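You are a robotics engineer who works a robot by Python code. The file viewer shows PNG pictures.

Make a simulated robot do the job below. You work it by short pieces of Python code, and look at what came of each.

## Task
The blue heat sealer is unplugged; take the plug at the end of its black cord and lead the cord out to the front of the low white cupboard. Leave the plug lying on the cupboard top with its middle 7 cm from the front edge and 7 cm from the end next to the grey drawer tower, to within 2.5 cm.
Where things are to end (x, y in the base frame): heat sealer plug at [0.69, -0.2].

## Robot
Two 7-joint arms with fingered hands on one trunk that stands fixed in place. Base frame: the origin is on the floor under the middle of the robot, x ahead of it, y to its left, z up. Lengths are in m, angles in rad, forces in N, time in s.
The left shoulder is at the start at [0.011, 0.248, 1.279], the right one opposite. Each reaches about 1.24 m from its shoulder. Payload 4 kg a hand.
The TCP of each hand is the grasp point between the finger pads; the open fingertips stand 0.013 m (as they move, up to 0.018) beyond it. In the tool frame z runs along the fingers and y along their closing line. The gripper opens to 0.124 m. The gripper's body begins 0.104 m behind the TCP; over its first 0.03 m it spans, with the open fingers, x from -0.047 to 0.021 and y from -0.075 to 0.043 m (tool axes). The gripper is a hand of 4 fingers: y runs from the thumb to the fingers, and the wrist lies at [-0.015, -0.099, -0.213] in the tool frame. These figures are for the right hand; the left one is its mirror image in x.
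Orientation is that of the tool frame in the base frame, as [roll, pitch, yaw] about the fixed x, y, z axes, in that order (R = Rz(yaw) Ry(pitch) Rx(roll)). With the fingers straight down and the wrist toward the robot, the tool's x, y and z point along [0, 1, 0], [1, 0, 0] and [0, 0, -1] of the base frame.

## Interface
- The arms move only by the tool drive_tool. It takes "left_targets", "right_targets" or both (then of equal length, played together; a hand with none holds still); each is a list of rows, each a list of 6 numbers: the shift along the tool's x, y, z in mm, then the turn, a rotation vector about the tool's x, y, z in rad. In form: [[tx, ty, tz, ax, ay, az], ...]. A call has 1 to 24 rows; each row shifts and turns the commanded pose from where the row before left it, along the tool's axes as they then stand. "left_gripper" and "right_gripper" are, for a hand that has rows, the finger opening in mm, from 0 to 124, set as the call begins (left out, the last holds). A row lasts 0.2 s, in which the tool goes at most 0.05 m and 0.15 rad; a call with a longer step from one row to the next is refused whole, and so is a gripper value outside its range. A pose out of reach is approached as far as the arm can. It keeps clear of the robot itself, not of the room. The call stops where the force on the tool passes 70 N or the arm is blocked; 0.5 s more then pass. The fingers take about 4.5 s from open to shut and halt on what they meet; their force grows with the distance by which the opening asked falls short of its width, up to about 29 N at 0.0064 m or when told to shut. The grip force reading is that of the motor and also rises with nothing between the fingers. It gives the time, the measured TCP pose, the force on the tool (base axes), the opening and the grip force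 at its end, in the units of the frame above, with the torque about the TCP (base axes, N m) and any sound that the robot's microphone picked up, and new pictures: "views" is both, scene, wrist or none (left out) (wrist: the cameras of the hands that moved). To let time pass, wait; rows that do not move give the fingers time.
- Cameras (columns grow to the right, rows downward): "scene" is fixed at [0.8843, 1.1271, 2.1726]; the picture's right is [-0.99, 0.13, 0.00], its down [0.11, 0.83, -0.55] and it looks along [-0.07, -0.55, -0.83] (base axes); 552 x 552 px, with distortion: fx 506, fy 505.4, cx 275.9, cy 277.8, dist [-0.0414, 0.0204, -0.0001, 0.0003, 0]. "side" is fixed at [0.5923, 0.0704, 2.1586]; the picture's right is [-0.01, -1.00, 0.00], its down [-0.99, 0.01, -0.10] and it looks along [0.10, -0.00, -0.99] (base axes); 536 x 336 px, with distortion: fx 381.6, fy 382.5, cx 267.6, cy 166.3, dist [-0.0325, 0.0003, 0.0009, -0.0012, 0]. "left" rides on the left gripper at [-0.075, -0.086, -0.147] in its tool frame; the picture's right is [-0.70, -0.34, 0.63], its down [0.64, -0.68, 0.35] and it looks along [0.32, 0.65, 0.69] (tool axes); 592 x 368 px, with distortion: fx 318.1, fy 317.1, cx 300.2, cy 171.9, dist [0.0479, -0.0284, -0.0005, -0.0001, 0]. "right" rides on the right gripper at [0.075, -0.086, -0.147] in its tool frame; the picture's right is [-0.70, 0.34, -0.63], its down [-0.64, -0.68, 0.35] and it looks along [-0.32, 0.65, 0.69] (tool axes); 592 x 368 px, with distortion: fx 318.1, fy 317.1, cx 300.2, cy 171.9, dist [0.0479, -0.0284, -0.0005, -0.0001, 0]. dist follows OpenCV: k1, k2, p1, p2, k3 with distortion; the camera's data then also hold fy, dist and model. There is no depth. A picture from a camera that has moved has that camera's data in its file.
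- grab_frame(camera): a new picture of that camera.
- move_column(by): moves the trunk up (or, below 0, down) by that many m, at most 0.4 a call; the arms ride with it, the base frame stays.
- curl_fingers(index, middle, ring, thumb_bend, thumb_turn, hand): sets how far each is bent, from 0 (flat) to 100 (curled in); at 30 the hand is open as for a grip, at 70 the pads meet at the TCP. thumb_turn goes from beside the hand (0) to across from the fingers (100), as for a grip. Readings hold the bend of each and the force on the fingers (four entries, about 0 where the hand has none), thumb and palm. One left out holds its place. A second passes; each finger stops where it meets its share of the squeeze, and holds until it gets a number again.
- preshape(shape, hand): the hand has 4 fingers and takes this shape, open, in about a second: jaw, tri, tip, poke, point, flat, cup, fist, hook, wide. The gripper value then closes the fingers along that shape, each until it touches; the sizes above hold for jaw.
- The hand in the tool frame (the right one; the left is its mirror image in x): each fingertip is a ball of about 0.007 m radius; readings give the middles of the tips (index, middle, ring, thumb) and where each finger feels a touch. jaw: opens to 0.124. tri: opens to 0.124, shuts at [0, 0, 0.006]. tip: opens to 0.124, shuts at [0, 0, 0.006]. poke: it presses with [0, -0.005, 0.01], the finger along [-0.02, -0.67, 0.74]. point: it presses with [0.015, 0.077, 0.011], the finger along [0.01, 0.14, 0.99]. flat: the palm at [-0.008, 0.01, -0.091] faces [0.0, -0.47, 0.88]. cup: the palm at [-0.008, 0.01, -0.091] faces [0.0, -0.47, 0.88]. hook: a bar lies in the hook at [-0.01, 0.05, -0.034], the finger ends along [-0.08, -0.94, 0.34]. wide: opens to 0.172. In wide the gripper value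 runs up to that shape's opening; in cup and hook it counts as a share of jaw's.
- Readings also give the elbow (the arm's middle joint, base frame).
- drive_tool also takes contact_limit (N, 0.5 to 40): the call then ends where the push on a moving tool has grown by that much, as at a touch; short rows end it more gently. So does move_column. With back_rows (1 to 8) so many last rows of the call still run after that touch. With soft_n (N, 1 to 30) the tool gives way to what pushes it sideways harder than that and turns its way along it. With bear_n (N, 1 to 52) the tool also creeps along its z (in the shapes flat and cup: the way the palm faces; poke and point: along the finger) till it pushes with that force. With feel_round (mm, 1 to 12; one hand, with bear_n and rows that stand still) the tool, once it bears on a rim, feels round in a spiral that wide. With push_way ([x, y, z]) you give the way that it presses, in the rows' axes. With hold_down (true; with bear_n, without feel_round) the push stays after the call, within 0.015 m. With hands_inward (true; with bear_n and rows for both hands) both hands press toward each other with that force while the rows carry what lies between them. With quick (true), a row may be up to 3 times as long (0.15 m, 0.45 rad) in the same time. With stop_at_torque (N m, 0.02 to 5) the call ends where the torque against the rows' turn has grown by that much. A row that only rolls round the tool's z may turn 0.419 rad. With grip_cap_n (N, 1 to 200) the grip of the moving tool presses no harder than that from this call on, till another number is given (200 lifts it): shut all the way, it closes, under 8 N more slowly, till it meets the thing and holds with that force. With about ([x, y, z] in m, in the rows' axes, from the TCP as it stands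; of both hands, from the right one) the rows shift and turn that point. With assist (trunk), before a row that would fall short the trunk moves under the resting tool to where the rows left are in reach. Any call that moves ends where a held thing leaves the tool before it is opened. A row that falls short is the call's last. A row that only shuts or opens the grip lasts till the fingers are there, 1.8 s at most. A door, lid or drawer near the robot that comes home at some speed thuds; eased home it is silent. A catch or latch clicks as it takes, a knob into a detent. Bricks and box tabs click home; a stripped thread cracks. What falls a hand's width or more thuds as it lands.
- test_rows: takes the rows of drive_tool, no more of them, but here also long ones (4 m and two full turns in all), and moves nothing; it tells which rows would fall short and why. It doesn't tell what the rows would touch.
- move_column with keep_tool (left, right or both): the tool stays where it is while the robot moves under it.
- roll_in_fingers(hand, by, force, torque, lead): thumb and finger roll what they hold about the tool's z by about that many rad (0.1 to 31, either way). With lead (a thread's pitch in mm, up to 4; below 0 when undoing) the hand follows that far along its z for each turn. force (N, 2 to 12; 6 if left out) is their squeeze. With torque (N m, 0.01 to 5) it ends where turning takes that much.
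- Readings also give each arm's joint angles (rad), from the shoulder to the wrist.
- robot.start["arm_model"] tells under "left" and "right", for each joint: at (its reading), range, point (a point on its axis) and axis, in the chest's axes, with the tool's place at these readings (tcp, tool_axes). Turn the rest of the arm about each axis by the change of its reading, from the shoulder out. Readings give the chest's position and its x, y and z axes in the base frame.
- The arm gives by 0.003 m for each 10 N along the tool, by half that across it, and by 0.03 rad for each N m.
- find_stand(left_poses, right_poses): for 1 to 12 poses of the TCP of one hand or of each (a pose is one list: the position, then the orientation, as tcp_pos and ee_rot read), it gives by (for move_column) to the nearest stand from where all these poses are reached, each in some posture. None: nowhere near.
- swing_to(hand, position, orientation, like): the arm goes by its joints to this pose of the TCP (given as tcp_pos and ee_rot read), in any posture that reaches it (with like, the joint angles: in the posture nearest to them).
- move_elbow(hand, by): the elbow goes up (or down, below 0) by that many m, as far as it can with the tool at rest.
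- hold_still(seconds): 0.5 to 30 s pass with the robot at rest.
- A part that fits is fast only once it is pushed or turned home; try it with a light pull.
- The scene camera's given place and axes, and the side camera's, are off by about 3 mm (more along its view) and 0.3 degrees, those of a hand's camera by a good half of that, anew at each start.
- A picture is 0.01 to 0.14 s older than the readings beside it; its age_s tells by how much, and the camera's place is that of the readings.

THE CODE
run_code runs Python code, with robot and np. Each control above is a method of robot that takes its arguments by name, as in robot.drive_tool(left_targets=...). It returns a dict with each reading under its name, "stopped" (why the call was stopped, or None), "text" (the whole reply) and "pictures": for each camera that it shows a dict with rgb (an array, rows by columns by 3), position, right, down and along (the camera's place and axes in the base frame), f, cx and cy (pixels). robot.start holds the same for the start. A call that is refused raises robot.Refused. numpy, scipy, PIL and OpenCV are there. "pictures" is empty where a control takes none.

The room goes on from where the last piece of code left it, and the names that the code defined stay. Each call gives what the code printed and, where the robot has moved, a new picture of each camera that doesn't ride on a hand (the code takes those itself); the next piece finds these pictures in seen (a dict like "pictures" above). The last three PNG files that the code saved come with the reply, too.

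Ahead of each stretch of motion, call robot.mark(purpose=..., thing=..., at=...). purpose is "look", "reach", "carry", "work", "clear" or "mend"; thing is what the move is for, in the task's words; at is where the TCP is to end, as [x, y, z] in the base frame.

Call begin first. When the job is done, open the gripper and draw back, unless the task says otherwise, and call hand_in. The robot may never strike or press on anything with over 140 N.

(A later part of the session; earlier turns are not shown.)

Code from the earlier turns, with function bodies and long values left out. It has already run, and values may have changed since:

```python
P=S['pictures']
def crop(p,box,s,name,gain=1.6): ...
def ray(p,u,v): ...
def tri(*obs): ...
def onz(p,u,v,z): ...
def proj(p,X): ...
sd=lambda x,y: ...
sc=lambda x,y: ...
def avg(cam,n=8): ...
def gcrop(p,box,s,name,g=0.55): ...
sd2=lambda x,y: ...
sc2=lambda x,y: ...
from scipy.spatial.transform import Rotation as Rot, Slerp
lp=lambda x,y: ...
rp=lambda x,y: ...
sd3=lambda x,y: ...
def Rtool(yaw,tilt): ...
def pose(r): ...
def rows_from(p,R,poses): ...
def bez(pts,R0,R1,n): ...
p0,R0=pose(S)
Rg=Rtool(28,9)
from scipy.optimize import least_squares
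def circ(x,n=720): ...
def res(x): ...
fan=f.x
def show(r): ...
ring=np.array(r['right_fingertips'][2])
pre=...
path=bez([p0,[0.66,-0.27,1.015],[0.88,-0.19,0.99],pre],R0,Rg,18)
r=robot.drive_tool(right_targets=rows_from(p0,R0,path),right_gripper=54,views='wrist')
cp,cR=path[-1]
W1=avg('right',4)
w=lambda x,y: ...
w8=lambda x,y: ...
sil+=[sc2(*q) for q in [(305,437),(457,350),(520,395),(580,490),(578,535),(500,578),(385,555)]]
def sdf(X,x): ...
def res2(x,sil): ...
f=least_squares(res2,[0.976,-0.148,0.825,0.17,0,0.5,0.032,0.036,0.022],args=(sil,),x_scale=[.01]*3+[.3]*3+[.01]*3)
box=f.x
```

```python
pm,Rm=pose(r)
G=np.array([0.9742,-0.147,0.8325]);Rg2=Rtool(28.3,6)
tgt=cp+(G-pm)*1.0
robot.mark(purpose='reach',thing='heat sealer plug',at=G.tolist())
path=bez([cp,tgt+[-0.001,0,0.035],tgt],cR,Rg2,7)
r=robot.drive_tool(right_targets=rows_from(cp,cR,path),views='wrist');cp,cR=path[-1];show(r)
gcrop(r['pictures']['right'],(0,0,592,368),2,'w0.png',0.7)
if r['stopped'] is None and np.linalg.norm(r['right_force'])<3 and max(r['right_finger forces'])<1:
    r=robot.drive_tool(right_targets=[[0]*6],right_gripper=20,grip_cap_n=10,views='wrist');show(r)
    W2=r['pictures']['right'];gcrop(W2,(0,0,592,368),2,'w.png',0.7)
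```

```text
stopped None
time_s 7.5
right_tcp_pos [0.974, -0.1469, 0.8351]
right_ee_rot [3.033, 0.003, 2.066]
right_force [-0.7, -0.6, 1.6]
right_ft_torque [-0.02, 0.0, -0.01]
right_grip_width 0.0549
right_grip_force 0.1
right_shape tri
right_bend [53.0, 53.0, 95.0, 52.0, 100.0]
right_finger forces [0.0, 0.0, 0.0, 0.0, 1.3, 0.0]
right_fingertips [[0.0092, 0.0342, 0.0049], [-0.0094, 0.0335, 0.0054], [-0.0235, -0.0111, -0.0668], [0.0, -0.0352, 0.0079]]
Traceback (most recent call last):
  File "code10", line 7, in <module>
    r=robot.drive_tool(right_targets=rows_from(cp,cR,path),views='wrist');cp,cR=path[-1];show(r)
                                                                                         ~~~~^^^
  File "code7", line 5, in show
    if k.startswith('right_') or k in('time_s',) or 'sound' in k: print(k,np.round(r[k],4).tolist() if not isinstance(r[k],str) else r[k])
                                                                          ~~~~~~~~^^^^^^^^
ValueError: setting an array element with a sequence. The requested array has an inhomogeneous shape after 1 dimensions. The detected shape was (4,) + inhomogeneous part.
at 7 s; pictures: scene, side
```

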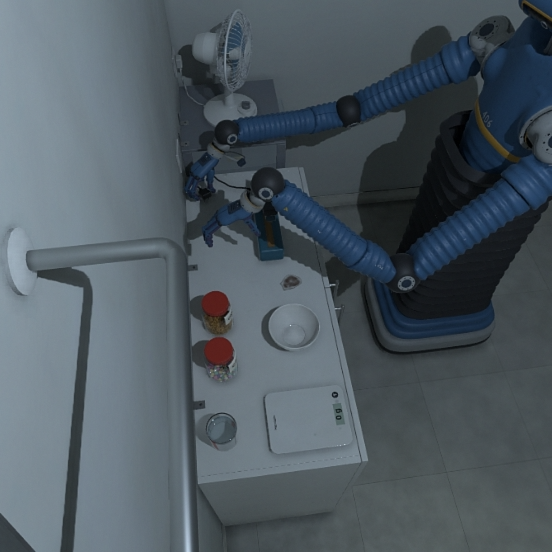

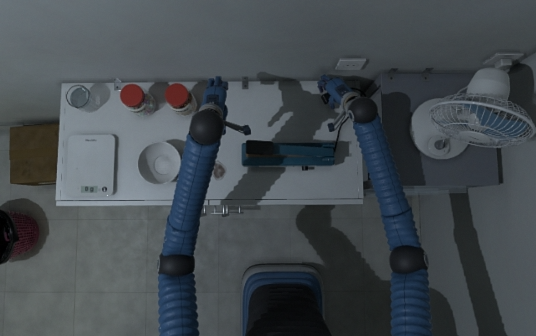

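```python
def show(r):
    print('stopped',r['stopped'])
    print('\n'.join(l for l in r['text'].split('\n') if not l.startswith('left_') and not l.startswith('chest') and not l.startswith('trunk')))
show(r)
W2=avg('right',3);gcrop(W2,(130,130,400,368),4,'w.png',0.55)
```

```text
stopped None
time_s: 7.5
right_tcp_pos: [0.974, -0.1469, 0.8351]
right_ee_rot: [3.033, 0.003, 2.066]
right_force: [-0.7, -0.6, 1.6]
right_ft_torque: [-0.02, 0.0, -0.01]
right_grip_width: 0.0549
right_grip_force: 0.1
right_shape: tri
right_bend: [53.0, 53.0, 95.0, 52.0, 100.0]
right_finger forces: [0.0, 0.0, 0.0, 0.0, 1.3, 0.0]
right_fingertips: [[0.0092, 0.0342, 0.0049], [-0.0094, 0.0335, 0.0054], [-0.0235, -0.0111, -0.0668], [0.0, -0.0352, 0.0079]]
right_touch: [-, -, -, [0.0038, -0.0165, -0.0101]]
right_joint angles: [0.859, 0.26, -0.548, 1.112, 0.689, -1.037, -0.162]
right_elbow: [0.4128, -0.3607, 0.9701]
right joints allow a turn about the tool's z of: [2.269, -1.222]
at 7 s; pictures: w.png
```

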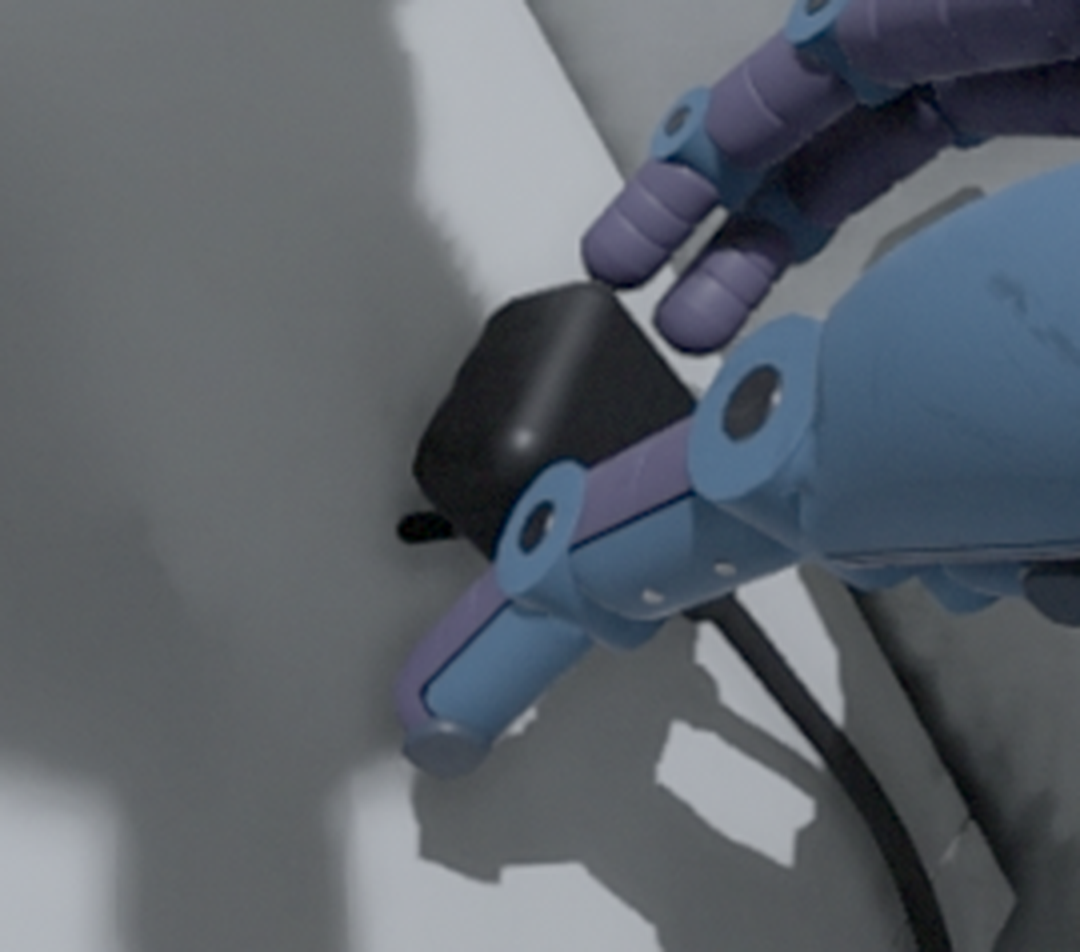

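```python
pm,Rm=pose(r)
w4=lambda x,y:(W2,130+(x+.5)/4-.5,130+(y+.5)/4-.5)
def ontx(ob,x,pm,Rm):
    o,d=ray(*ob);o=Rm.inv().apply(o-pm);d=Rm.inv().apply(d);return (o+d*(x-o[0])/d[0]).round(4)
print('cam in tool',Rm.inv().apply(W2['position']-pm))
for x in (0.008,0.012,0.016): print('IP',ontx(w4(537,525),x,pm,Rm),'MP',ontx(w4(752,402),x,pm,Rm))
print('tips px',(proj(W2,pm+Rm.apply(r['right_fingertips']))+.5-130)*4)
sil2=[w4(*q) for q in [(590,281),(540,290),(497,307),(470,355),(440,415),(413,465),(430,497),(470,535),(640,325),(690,395)]]
f=least_squares(lambda x:res2(np.r_[x,box[6:]],sil2)+list(0.1*(x[:3]-box[:3]))+list(0.002*(x[3:]-box[3:6])),box[:6],x_scale=[.01]*3+[.3]*3)
print(f.x.round(4),np.degrees(f.x[3:6]),'in tool',Rm.inv().apply(f.x[:3]-pm))
print('pin',onz(*w4(405,528),0.798))
```

```text
cam in tool [ 0.07546869 -0.0864369  -0.14615591]
IP [ 0.008  -0.0191 -0.0077] MP [ 0.008  -0.0095 -0.0437]
IP [ 0.012  -0.0231 -0.016 ] MP [ 0.012  -0.014  -0.0498]
IP [ 0.016  -0.027  -0.0242] MP [ 0.016  -0.0186 -0.0559]
tips px [[ 625.12071802  245.31684706]
 [ 701.8757656   319.76689881]
 [1097.86244681  543.54096796]
 [ 462.66615332  688.68725906]]
[ 0.9738 -0.1461  0.8303  0.2759 -0.008   0.4955] [15.80550173 -0.45974794 28.39141678] in tool [ 0.00076319 -0.00029471  0.0047511 ]
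pin [ 0.9645 -0.1444  0.798 ]
at 7 s; pictures: none, as the robot has not moved
```

```python
def adv(p,R,rows):
    for w_ in rows:
        p=p+R.apply(np.array(w_[:3])/1000.);R=R*Rot.from_rotvec(w_[3:])
    return p,R
robot.mark(purpose='reach',thing='heat sealer plug',at=[0.970,-0.149,0.833])
rows=[[0,-2.4,0.6,0,0,0],[0,-2.0,0.6,0,0,0],[0]*6,[0]*6,[0]*6]
r=robot.drive_tool(right_targets=rows,right_gripper=20,grip_cap_n=10,views='wrist');cp,cR=adv(cp,cR,rows);show(r)
W3=avg('right',3);gcrop(W3,(130,130,400,368),4,'w.png',0.55)
```

```text
stopped None
time_s: 8.9
right_tcp_pos: [0.9706, -0.1481, 0.8331]
right_ee_rot: [3.031, 0.003, 2.066]
right_force: [0.8, -0.5, 1.3]
right_mean force: [0.16, 0.04, 1.31]
right_ft_torque: [0.04, -0.03, -0.01]
right_grip_width: 0.0424
right_grip_force: 10.2
right_shape: tri
right_bend: [58.0, 59.0, 99.0, 54.0, 100.0]
right_finger forces: [5.8, 5.1, 0.1, 0.0, 10.8, 0.0]
right_fingertips: [[0.0091, 0.0248, 0.0049], [-0.0085, 0.0251, 0.0048], [-0.024, -0.0091, -0.0737], [0.0, -0.0311, 0.007]]
right_touch: [[0.0087, 0.021, 0.004], [-0.0072, 0.0201, 0.0033], -, [0.0039, -0.0138, -0.0131]]
right_joint angles: [0.852, 0.264, -0.546, 1.124, 0.689, -1.037, -0.161]
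right_elbow: [0.4078, -0.368, 0.9649]
right joints allow a turn about the tool's z of: [2.443, -1.222]
at 9 s; pictures: scene, side, w.png
```

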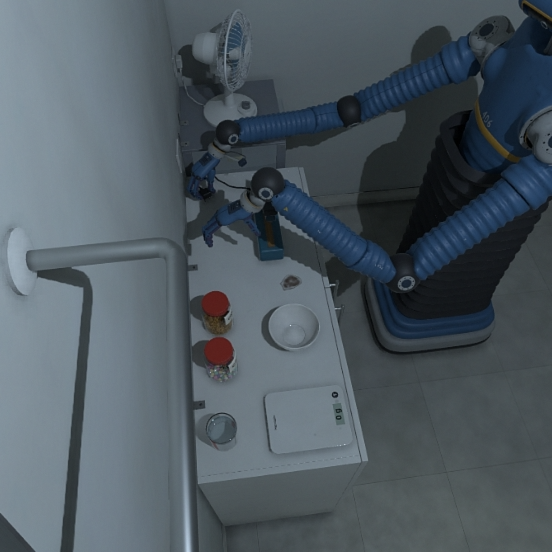

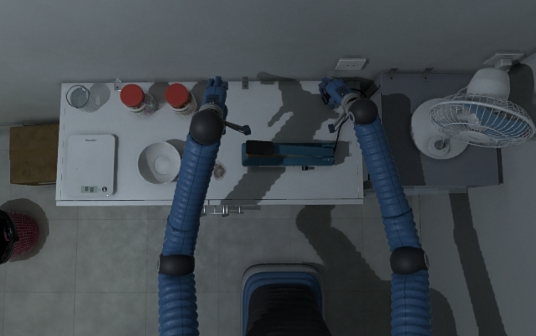

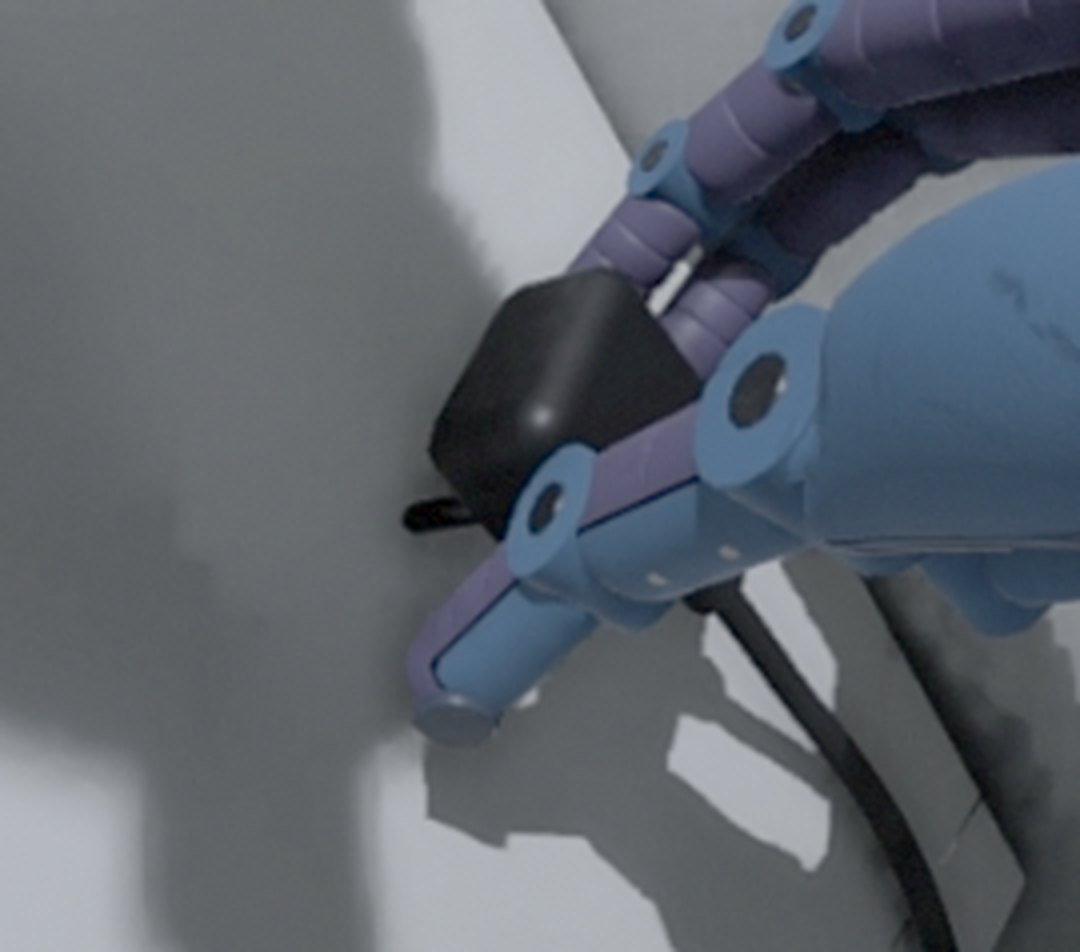

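```python
pg,Rgm=pose(r);off=cp-pg;print('offset',off)
robot.mark(purpose='carry',thing='heat sealer plug',at=[0.69,-0.2,0.833])
mid=np.array([0.80,-0.226,0.882])
path=bez([cp,cp+[-0.003,0,0.06],[0.91,-0.185,0.885],mid],cR,Rtool(52,6),14)
for q,Q in path[::3]+path[-1:]:
    wq=q+Q.apply([-0.015,-0.099,-0.213]);print(q.round(3),wq.round(3),np.linalg.norm(circ(fan)-wq,axis=1).min().round(3))
r=robot.drive_tool(right_targets=rows_from(cp,cR,path),views='wrist');cp,cR=path[-1];show(r)
W4=avg('right',2);gcrop(W4,(0,0,592,368),2,'w.png',0.6)
crop(avg('side',2),(260,60,420,220),6,'a.png');crop(avg('scene',2),(170,110,330,270),6,'b.png')
```

```text
offset [ 0.00095756 -0.00211509 -0.00395335]
[ 0.971 -0.15   0.836] [ 0.873 -0.222  1.037] 0.183
[ 0.951 -0.16   0.869] [ 0.859 -0.239  1.071] 0.156
[ 0.9   -0.185  0.883] [ 0.817 -0.274  1.084] 0.125
[ 0.845 -0.208  0.883] [ 0.773 -0.307  1.085] 0.12
[ 0.806 -0.224  0.882] [ 0.743 -0.327  1.084] 0.131
[ 0.8   -0.226  0.882] [ 0.737 -0.33   1.083] 0.133
stopped None
time_s: 12.4
right_tcp_pos: [0.8004, -0.2249, 0.8854]
right_ee_rot: [3.036, -0.004, 2.48]
right_force: [0.5, 0.0, -0.7]
right_ft_torque: [0.0, -0.01, 0.02]
right_grip_width: 0.042
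right_grip_force: 9.9
right_shape: tri
right_bend: [58.0, 58.0, 100.0, 54.0, 100.0]
right_finger forces: [5.2, 5.0, 0.1, 0.0, 9.8, 0.0]
right_fingertips: [[0.0091, 0.0248, 0.0049], [-0.0091, 0.0247, 0.005], [-0.0242, -0.0056, -0.0806], [0.0, -0.0311, 0.007]]
right_touch: [[0.0091, 0.0204, 0.004], [-0.0085, 0.0196, 0.0043], -, [0.0035, -0.0128, -0.0129]]
right_joint angles: [0.653, 0.541, -0.464, 1.602, 1.082, -1.274, -0.449]
right_elbow: [0.31, -0.5028, 0.9348]
right joints allow a turn about the tool's z of: [2.618, -2.793]
at 12 s; pictures: scene, side, w.png, a.png, b.png
```

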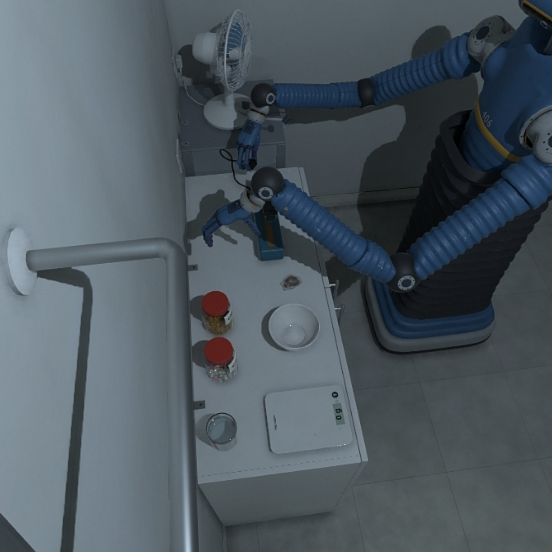

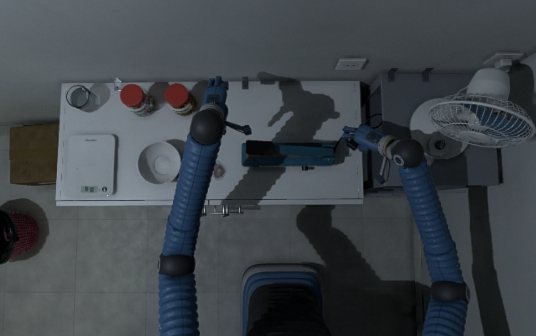

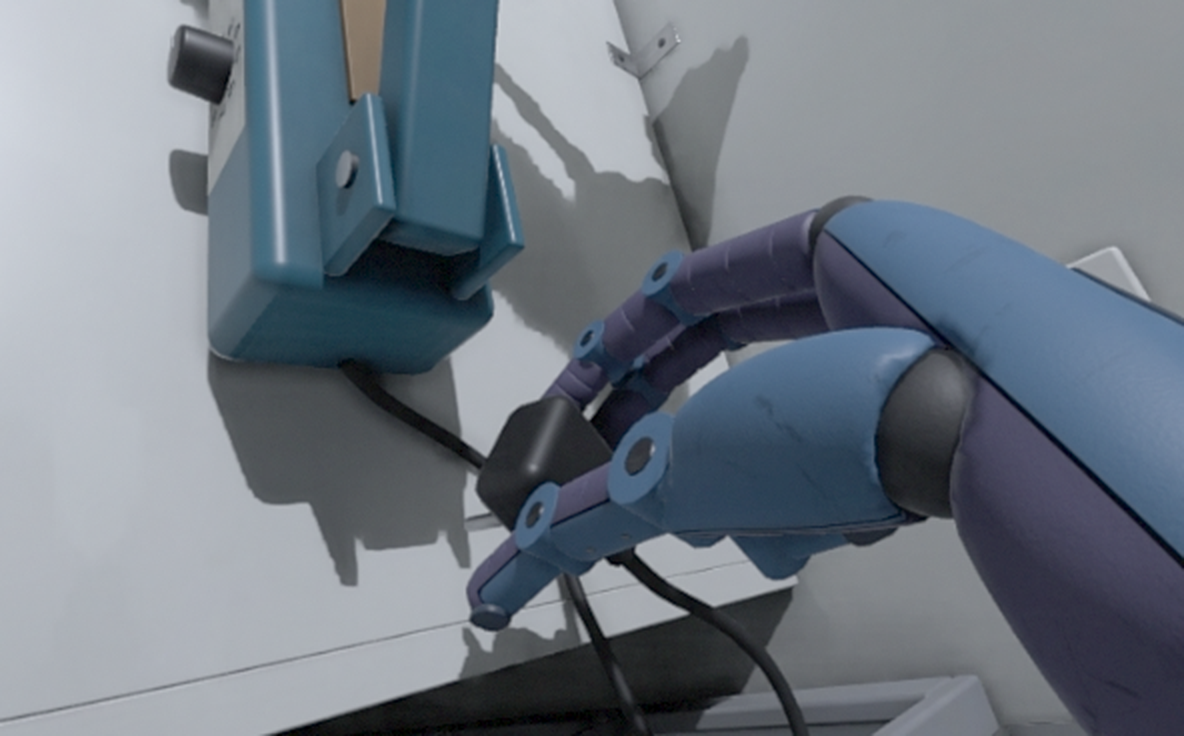

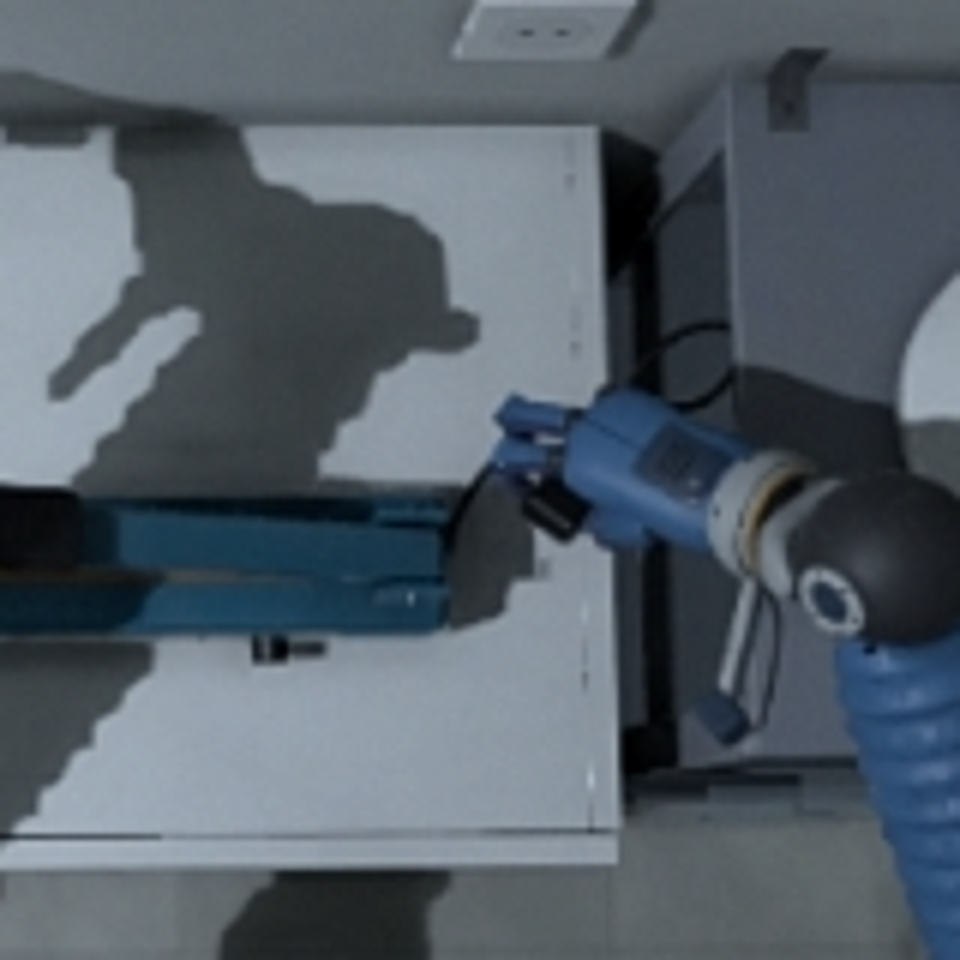

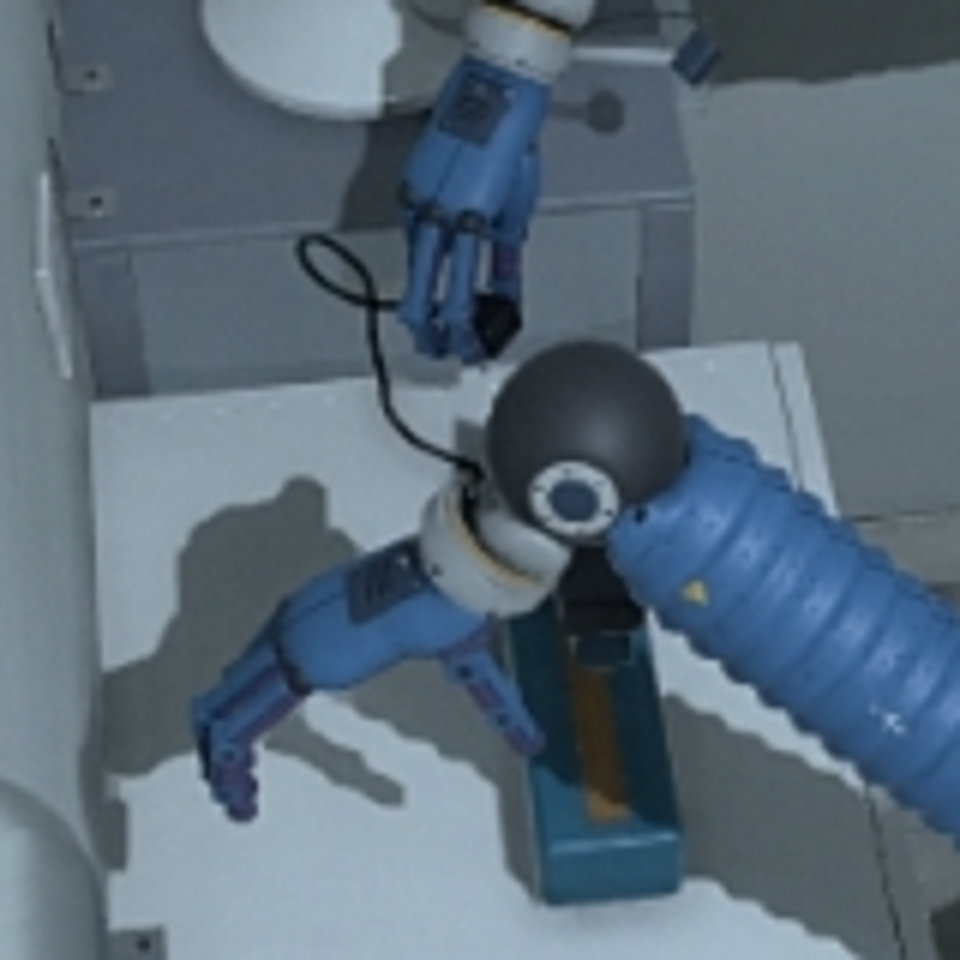

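```python
pm,Rm=pose(r)
w=lambda x,y:(W4,(x+.5)/2-.5,(y+.5)/2-.5)
sd4=lambda x,y:(P['side'],260+(x+.5)/6-.5,60+(y+.5)/6-.5)
sc4=lambda x,y:(P['scene'],170+(x+.5)/6-.5,110+(y+.5)/6-.5)
print('sealer top corner',tri(w(258,282),sd4(447,632)),'bottom',onz(*w(210,352),0.80),onz(*w(432,372),0.80))
print('ear',tri(w(388,210),sd4(443,584)),'root',onz(*w(347,366),0.803))
print('loop',tri(sd4(700,325),sc4(303,262)),tri(sd4(730,378),sc4(345,252)),tri(sd4(680,407),sc4(372,305)))
print('cupboard end',onz(*w(797,585),0.797),onz(*w(270,735),0.797))
gcrop(W4,(220,180,340,300),8,'w.png',0.45)
```

```text
sealer top corner (array([ 0.7309, -0.1587,  0.8611]), [0.0009, 0.0009]) bottom [ 0.7361 -0.1515  0.8   ] [ 0.8182 -0.1514  0.8   ]
ear (array([ 0.7531, -0.1509,  0.8947]), [0.0002, 0.0002]) root [ 0.7805 -0.1536  0.803 ]
loop (array([ 0.9077, -0.3105,  0.8622]), [0.0003, 0.0003]) (array([ 0.8804, -0.3314,  0.8478]), [0.0011, 0.0011]) (array([ 0.8676, -0.3078,  0.8236]), [0.0004, 0.0004])
cupboard end [ 1.0531 -0.2705  0.797 ] [ 0.7536 -0.2696  0.797 ]
at 12 s; pictures: w.png
```

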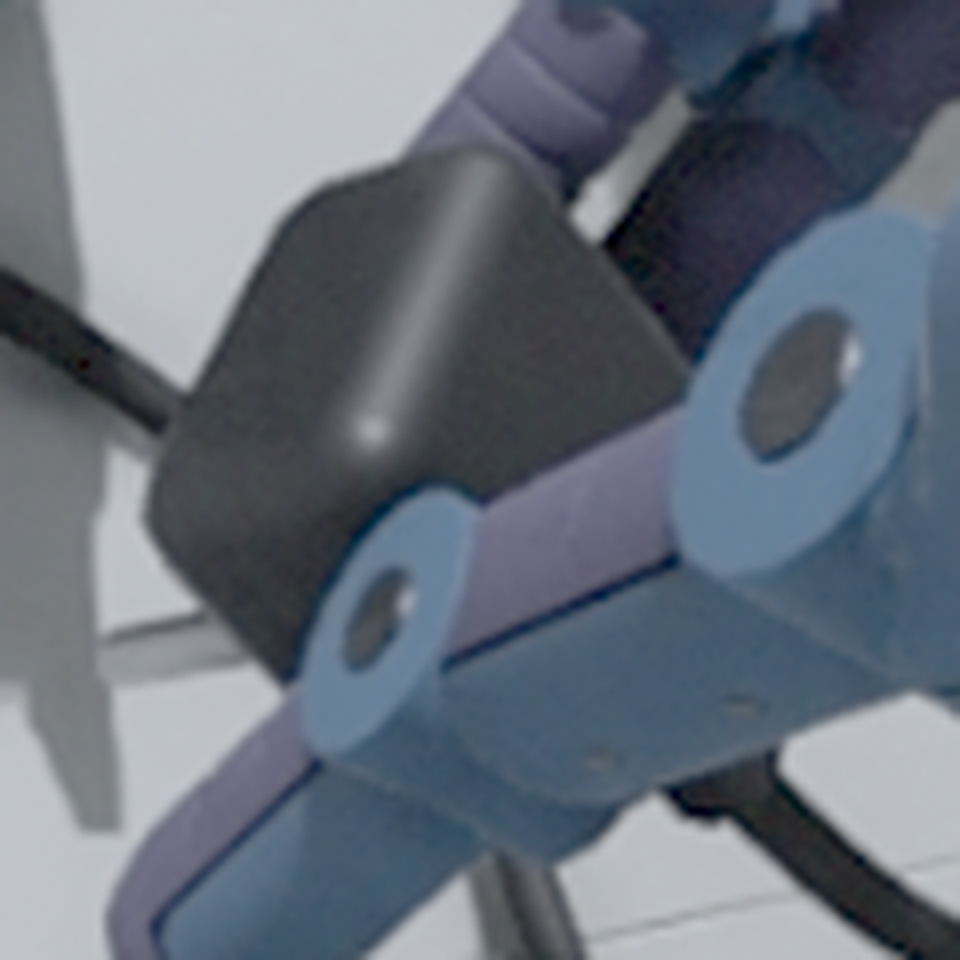

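```python
w8=lambda x,y:(W4,220+(x+.5)/8-.5,180+(y+.5)/8-.5)
sil3=[w8(*q) for q in [(480,143),(400,160),(320,185),(270,245),(215,355),(160,455),(143,510),(175,570),(260,665),(560,200),(660,330)]]
x0=np.r_[pm+Rm.apply([0.001,0.003,0.002]),0.27,0,np.radians(52)]
f=least_squares(lambda x:res2(np.r_[x,box[6:]],sil3)+list(0.1*(x[:3]-x0[:3]))+list(0.002*(x[3:]-x0[3:6])),x0,x_scale=[.01]*3+[.3]*3)
inh=Rm.inv().apply(f.x[:3]-pm);print(f.x.round(4),np.degrees(f.x[3:6]),'in tool',inh)
Rp=Rtool(76,7)
off=cp-pm
fin=np.array([0.689,-0.199,0.831])-Rp.apply(inh);print(fin,off)
robot.mark(purpose='carry',thing='heat sealer plug',at=fin.round(3).tolist())
end=fin+off+[0,0,0.009]
path=bez([cp,[0.745,-0.237,0.882],end+[0,-0.008,0.045],end],cR,Rp,12)
r=robot.drive_tool(right_targets=rows_from(cp,cR,path),views='wrist');cp,cR=path[-1];show(r)
W5=avg('right',2);gcrop(W5,(0,0,592,368),2,'w.png',0.6)
crop(avg('side',2),(260,60,420,220),6,'a.png');crop(avg('scene',2),(170,110,330,270),6,'b.png')
```

```text
[ 0.8024 -0.2225  0.8834  0.2644  0.0354  0.9061] [15.15149364  2.02946993 51.91810763] in tool [-6.90771432e-05  2.87420573e-03  2.34133458e-03]
[ 0.6881738  -0.20202819  0.83297361] [-0.0004 -0.0011 -0.0034]
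stopped None
time_s: 15.2
right_tcp_pos: [0.6861, -0.2019, 0.8408]
right_ee_rot: [3.016, 0.002, 2.894]
right_force: [1.1, 0.2, -0.7]
right_ft_torque: [-0.04, -0.05, -0.07]
right_grip_width: 0.0409
right_grip_force: 9.9
right_shape: tri
right_bend: [58.0, 59.0, 100.0, 55.0, 100.0]
right_finger forces: [5.5, 4.6, 0.1, 0.0, 10.8, 0.0]
right_fingertips: [[0.0077, 0.0266, 0.0049], [-0.0091, 0.0247, 0.005], [-0.0242, -0.0056, -0.0806], [0.0, -0.0311, 0.007]]
right_touch: [[0.0078, 0.021, 0.0045], [-0.0089, 0.02, 0.0047], -, [0.0039, -0.0134, -0.0132]]
right_joint angles: [0.515, 0.616, -0.482, 1.751, 1.323, -1.335, -0.771]
right_elbow: [0.254, -0.5336, 0.915]
right joints allow a turn about the tool's z of: [2.618, -2.618]
at 15 s; pictures: scene, side, w.png, a.png, b.png
```

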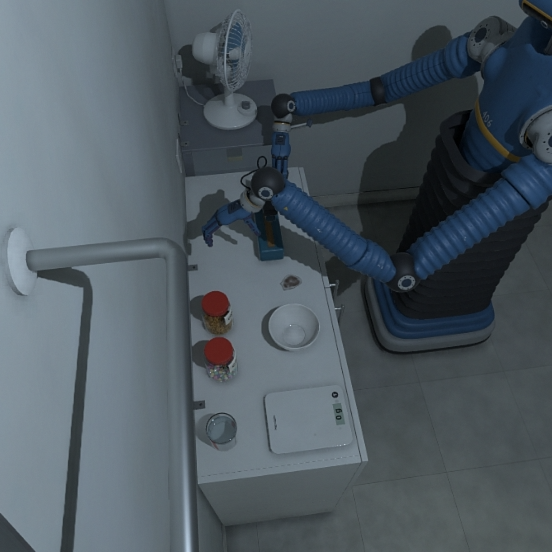

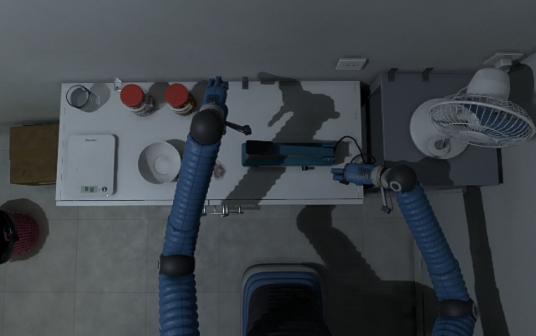

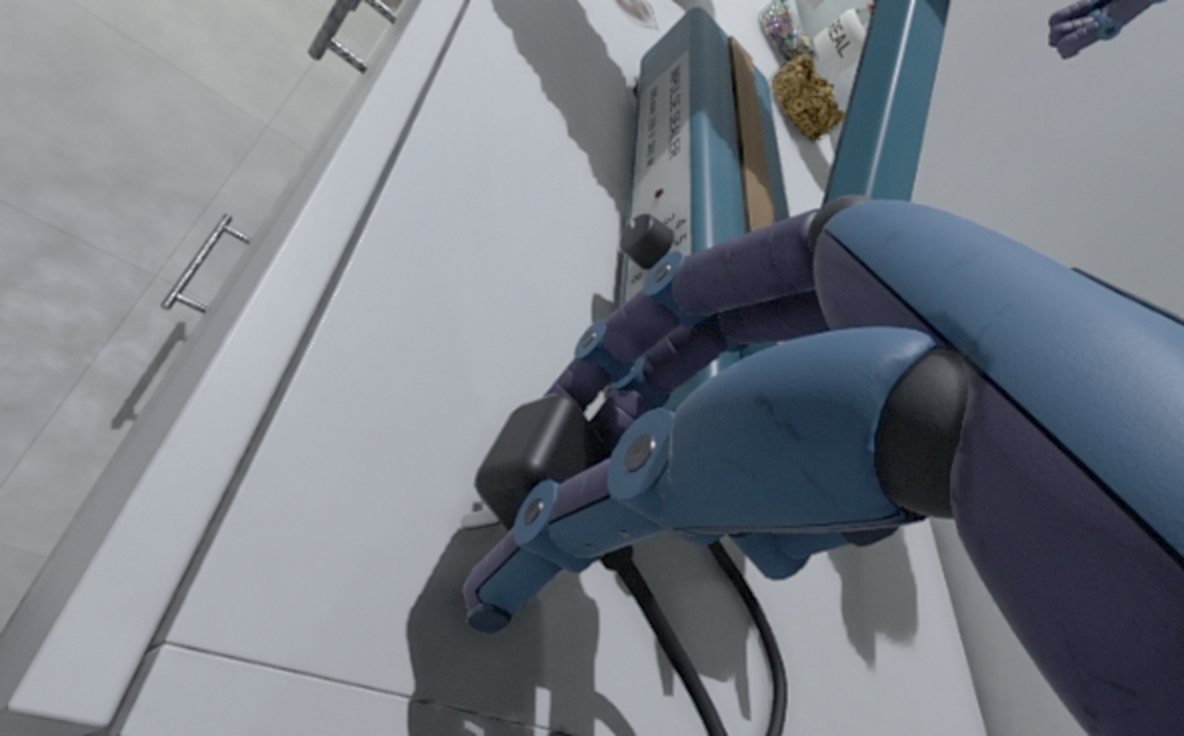

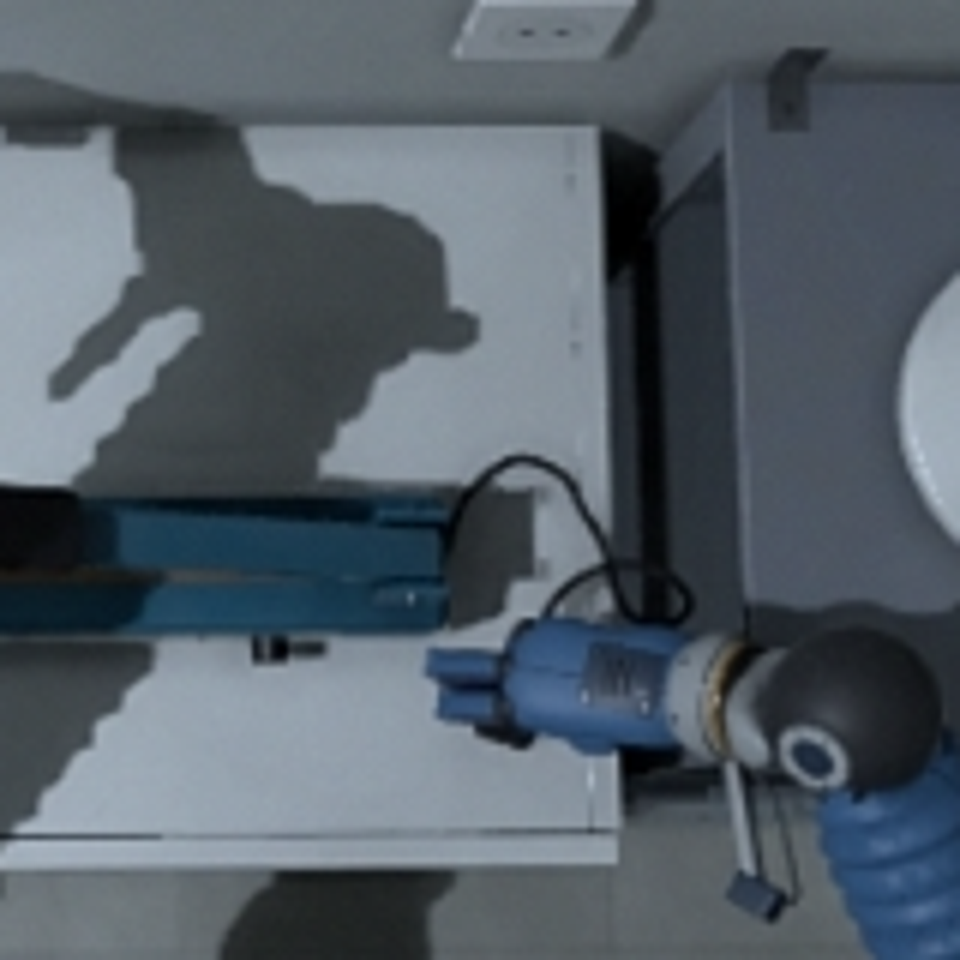

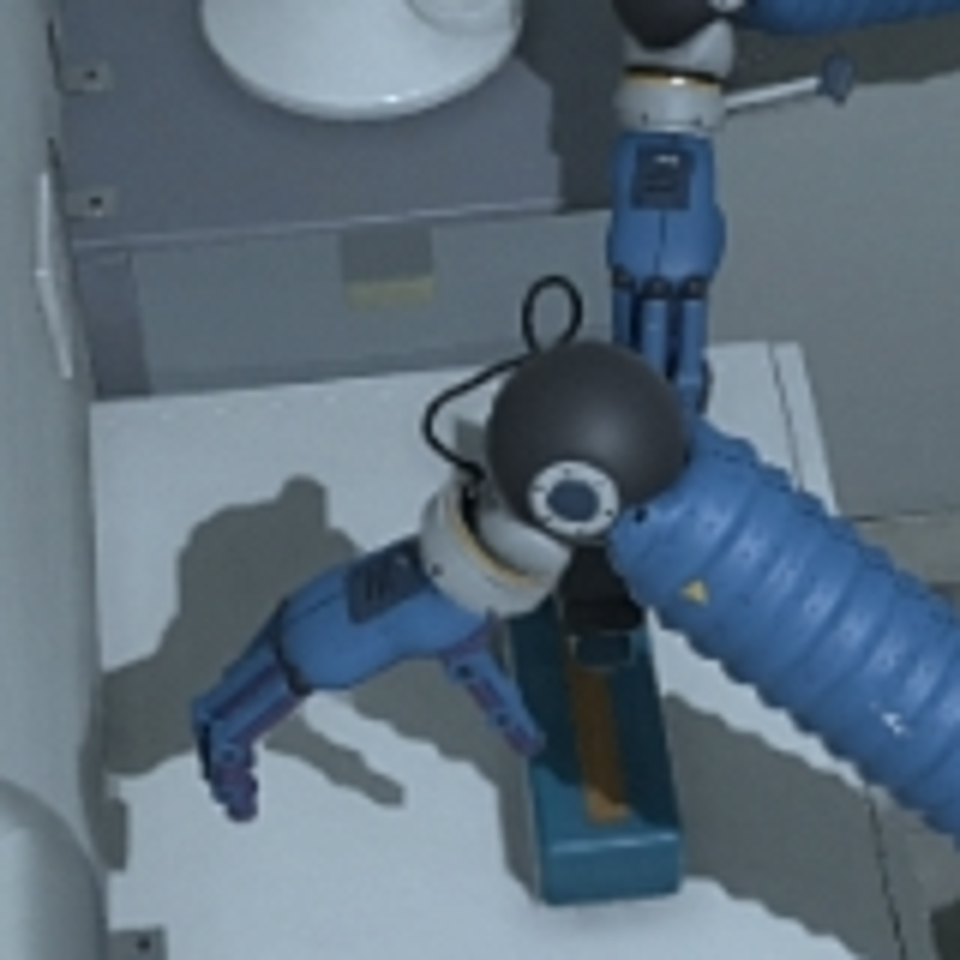

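```python
A5={c:avg(c,5) for c in ['side','scene']}
gcrop(A5['side'],(320,125,390,195),14,'a.png',0.5);gcrop(A5['scene'],(230,145,300,215),14,'b.png',0.5)
g=robot.grab_frame(camera='right');print([k for k in g])
```

```text
['stopped', 'text', 'taken', 'pictures']
at 15 s; pictures: a.png, b.png
```

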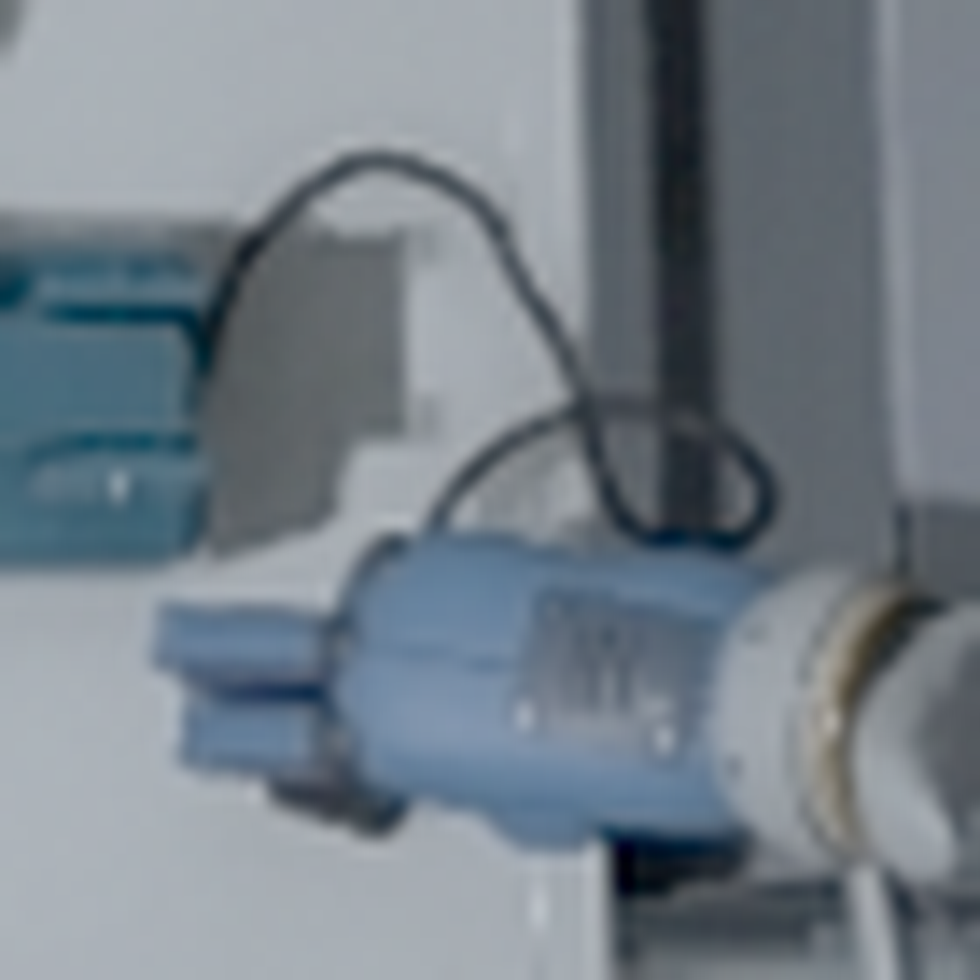

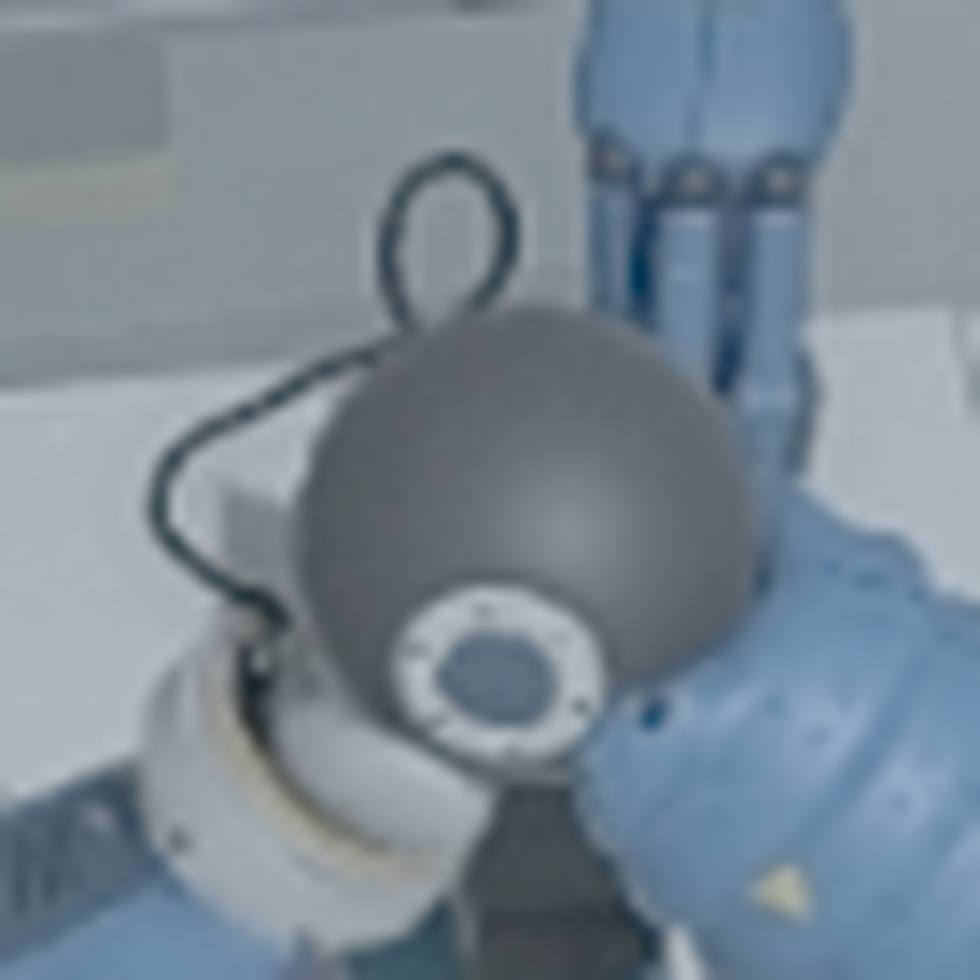

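```python
pm,Rm=pose(r)
robot.mark(purpose='carry',thing='heat sealer plug',at=[0.688,-0.202,0.833])
d=np.array([0.0015,0,-0.0095])
path=[(cp+d*s,cR) for s in (0.3,0.55,0.75,0.9,1.0)]
r=robot.drive_tool(right_targets=rows_from(cp,cR,path)+[[0]*6]*2,contact_limit=2.5,views='wrist');show(r)
cp,cR=path[-1]
W6=avg('right',2);gcrop(W6,(130,130,430,368),4,'w.png',0.55)
```

```text
stopped stopped in row 6 (right hand): the force on the tool changed by as much as was asked; the commanded pose now lies on the row's line, as far along as the tool got
time_s: 16.8
right_tcp_pos: [0.688, -0.2009, 0.8322]
right_ee_rot: [3.016, 0.002, 2.9]
right_force: [-0.2, -1.0, 0.9]
right_ft_torque: [0.01, -0.02, -0.05]
right_grip_width: 0.0414
right_grip_force: 10.4
right_shape: tri
right_bend: [58.0, 59.0, 100.0, 55.0, 100.0]
right_finger forces: [4.6, 4.5, 0.0, 0.0, 10.1, 0.0]
right_fingertips: [[0.0079, 0.0255, 0.0044], [-0.0091, 0.0247, 0.005], [-0.0242, -0.0056, -0.0806], [-0.001, -0.0308, 0.0071]]
right_touch: [[0.0088, 0.0205, 0.0042], [-0.0086, 0.0199, 0.0046], -, [0.0032, -0.0123, -0.0125]]
right_joint angles: [0.513, 0.611, -0.485, 1.735, 1.326, -1.33, -0.791]
right_elbow: [0.2511, -0.5321, 0.9143]
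right joints allow a turn about the tool's z of: [2.618, -2.618]
stopped in row 6 (right hand): the force on the tool changed by as much as was asked; the commanded pose now lies on the row's line, as far along as the tool got
at 17 s; pictures: scene, side, w.png
```

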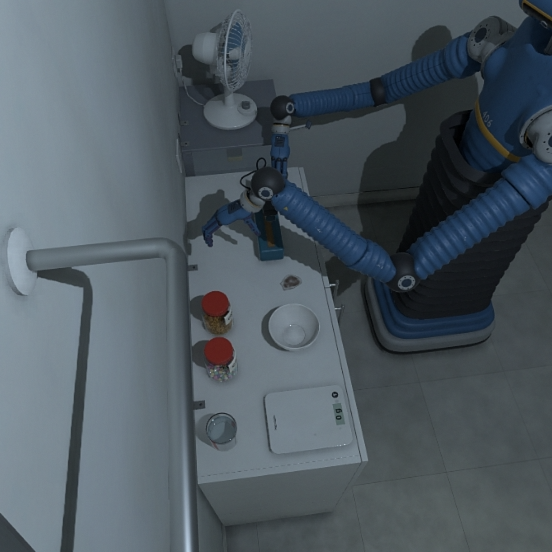

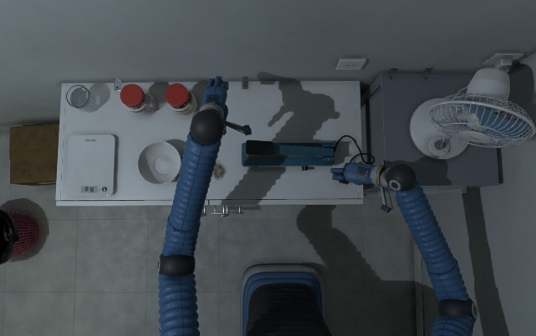

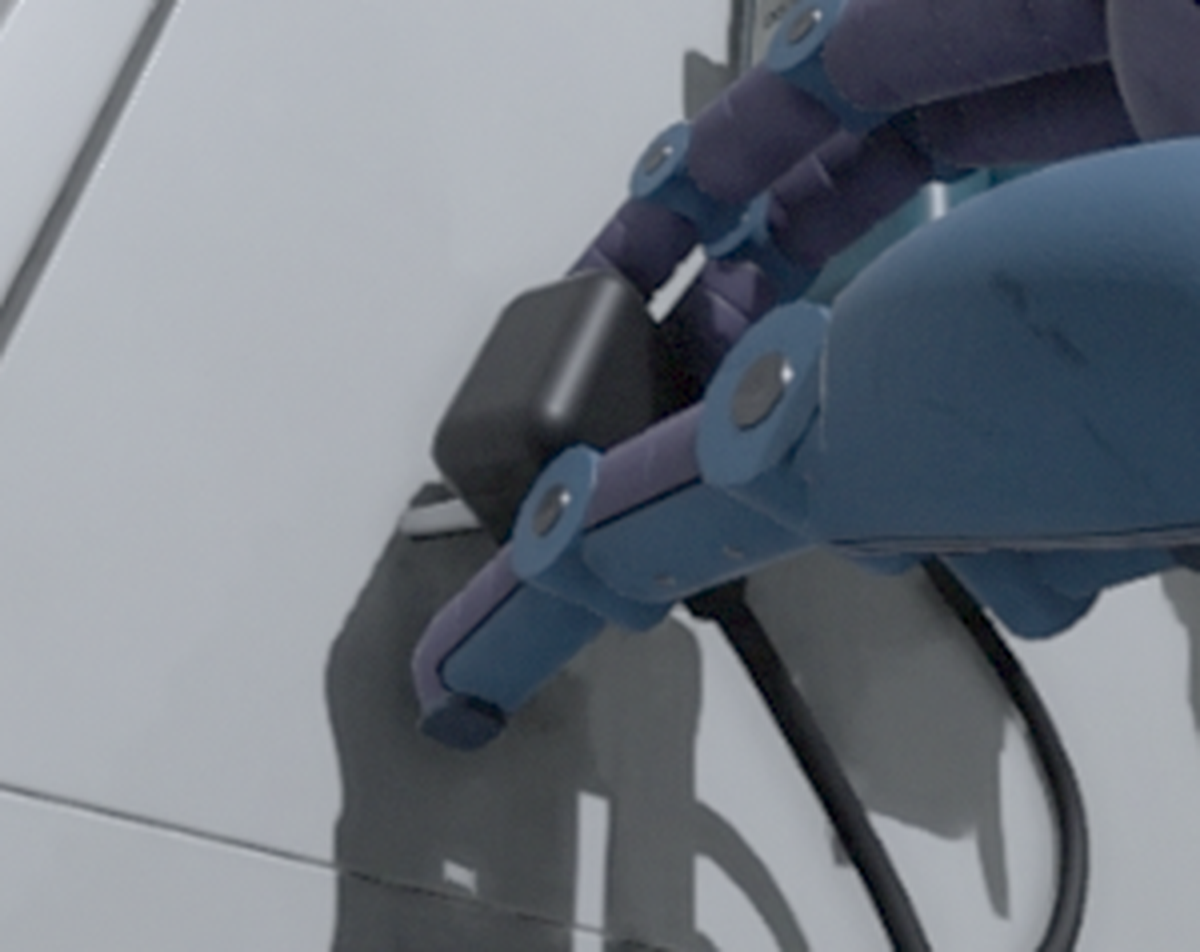

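```python
robot.mark(purpose='clear',thing='heat sealer plug',at=[0.687,-0.204,0.833])
rows=[[0]*6,[0,-1.5,0,0,0,0],[0,-1.5,-0.5,0,0,0],[0]*6,[0]*6]
r=robot.drive_tool(right_targets=rows,right_gripper=60,views='wrist');cp,cR=adv(cp,cR,rows);show(r)
W7=avg('right',2);gcrop(W7,(130,130,430,368),4,'w.png',0.55)
gcrop(avg('side',3),(320,125,390,195),14,'a.png',0.5)
```

```text
stopped None
time_s: 18.7
right_tcp_pos: [0.6883, -0.2039, 0.8334]
right_ee_rot: [3.017, 0.0, 2.9]
right_force: [-0.2, -0.4, -0.1]
right_mean force: [-0.15, -0.22, 0.28]
right_ft_torque: [0.04, 0.0, 0.0]
right_grip_width: 0.06
right_grip_force: 0.0
right_shape: tri
right_bend: [50.0, 50.0, 95.0, 51.0, 100.0]
right_finger forces: [0.1, 0.1, 0.0, 0.1, 0.0, 0.0]
right_fingertips: [[0.0093, 0.0375, 0.0055], [-0.009, 0.0382, 0.0046], [-0.0247, -0.011, -0.0679], [0.0008, -0.0378, 0.0067]]
right_joint angles: [0.511, 0.616, -0.483, 1.735, 1.332, -1.332, -0.796]
right_elbow: [0.2497, -0.5318, 0.9125]
right joints allow a turn about the tool's z of: [2.618, -2.618]
at 19 s; pictures: scene, side, w.png, a.png
```

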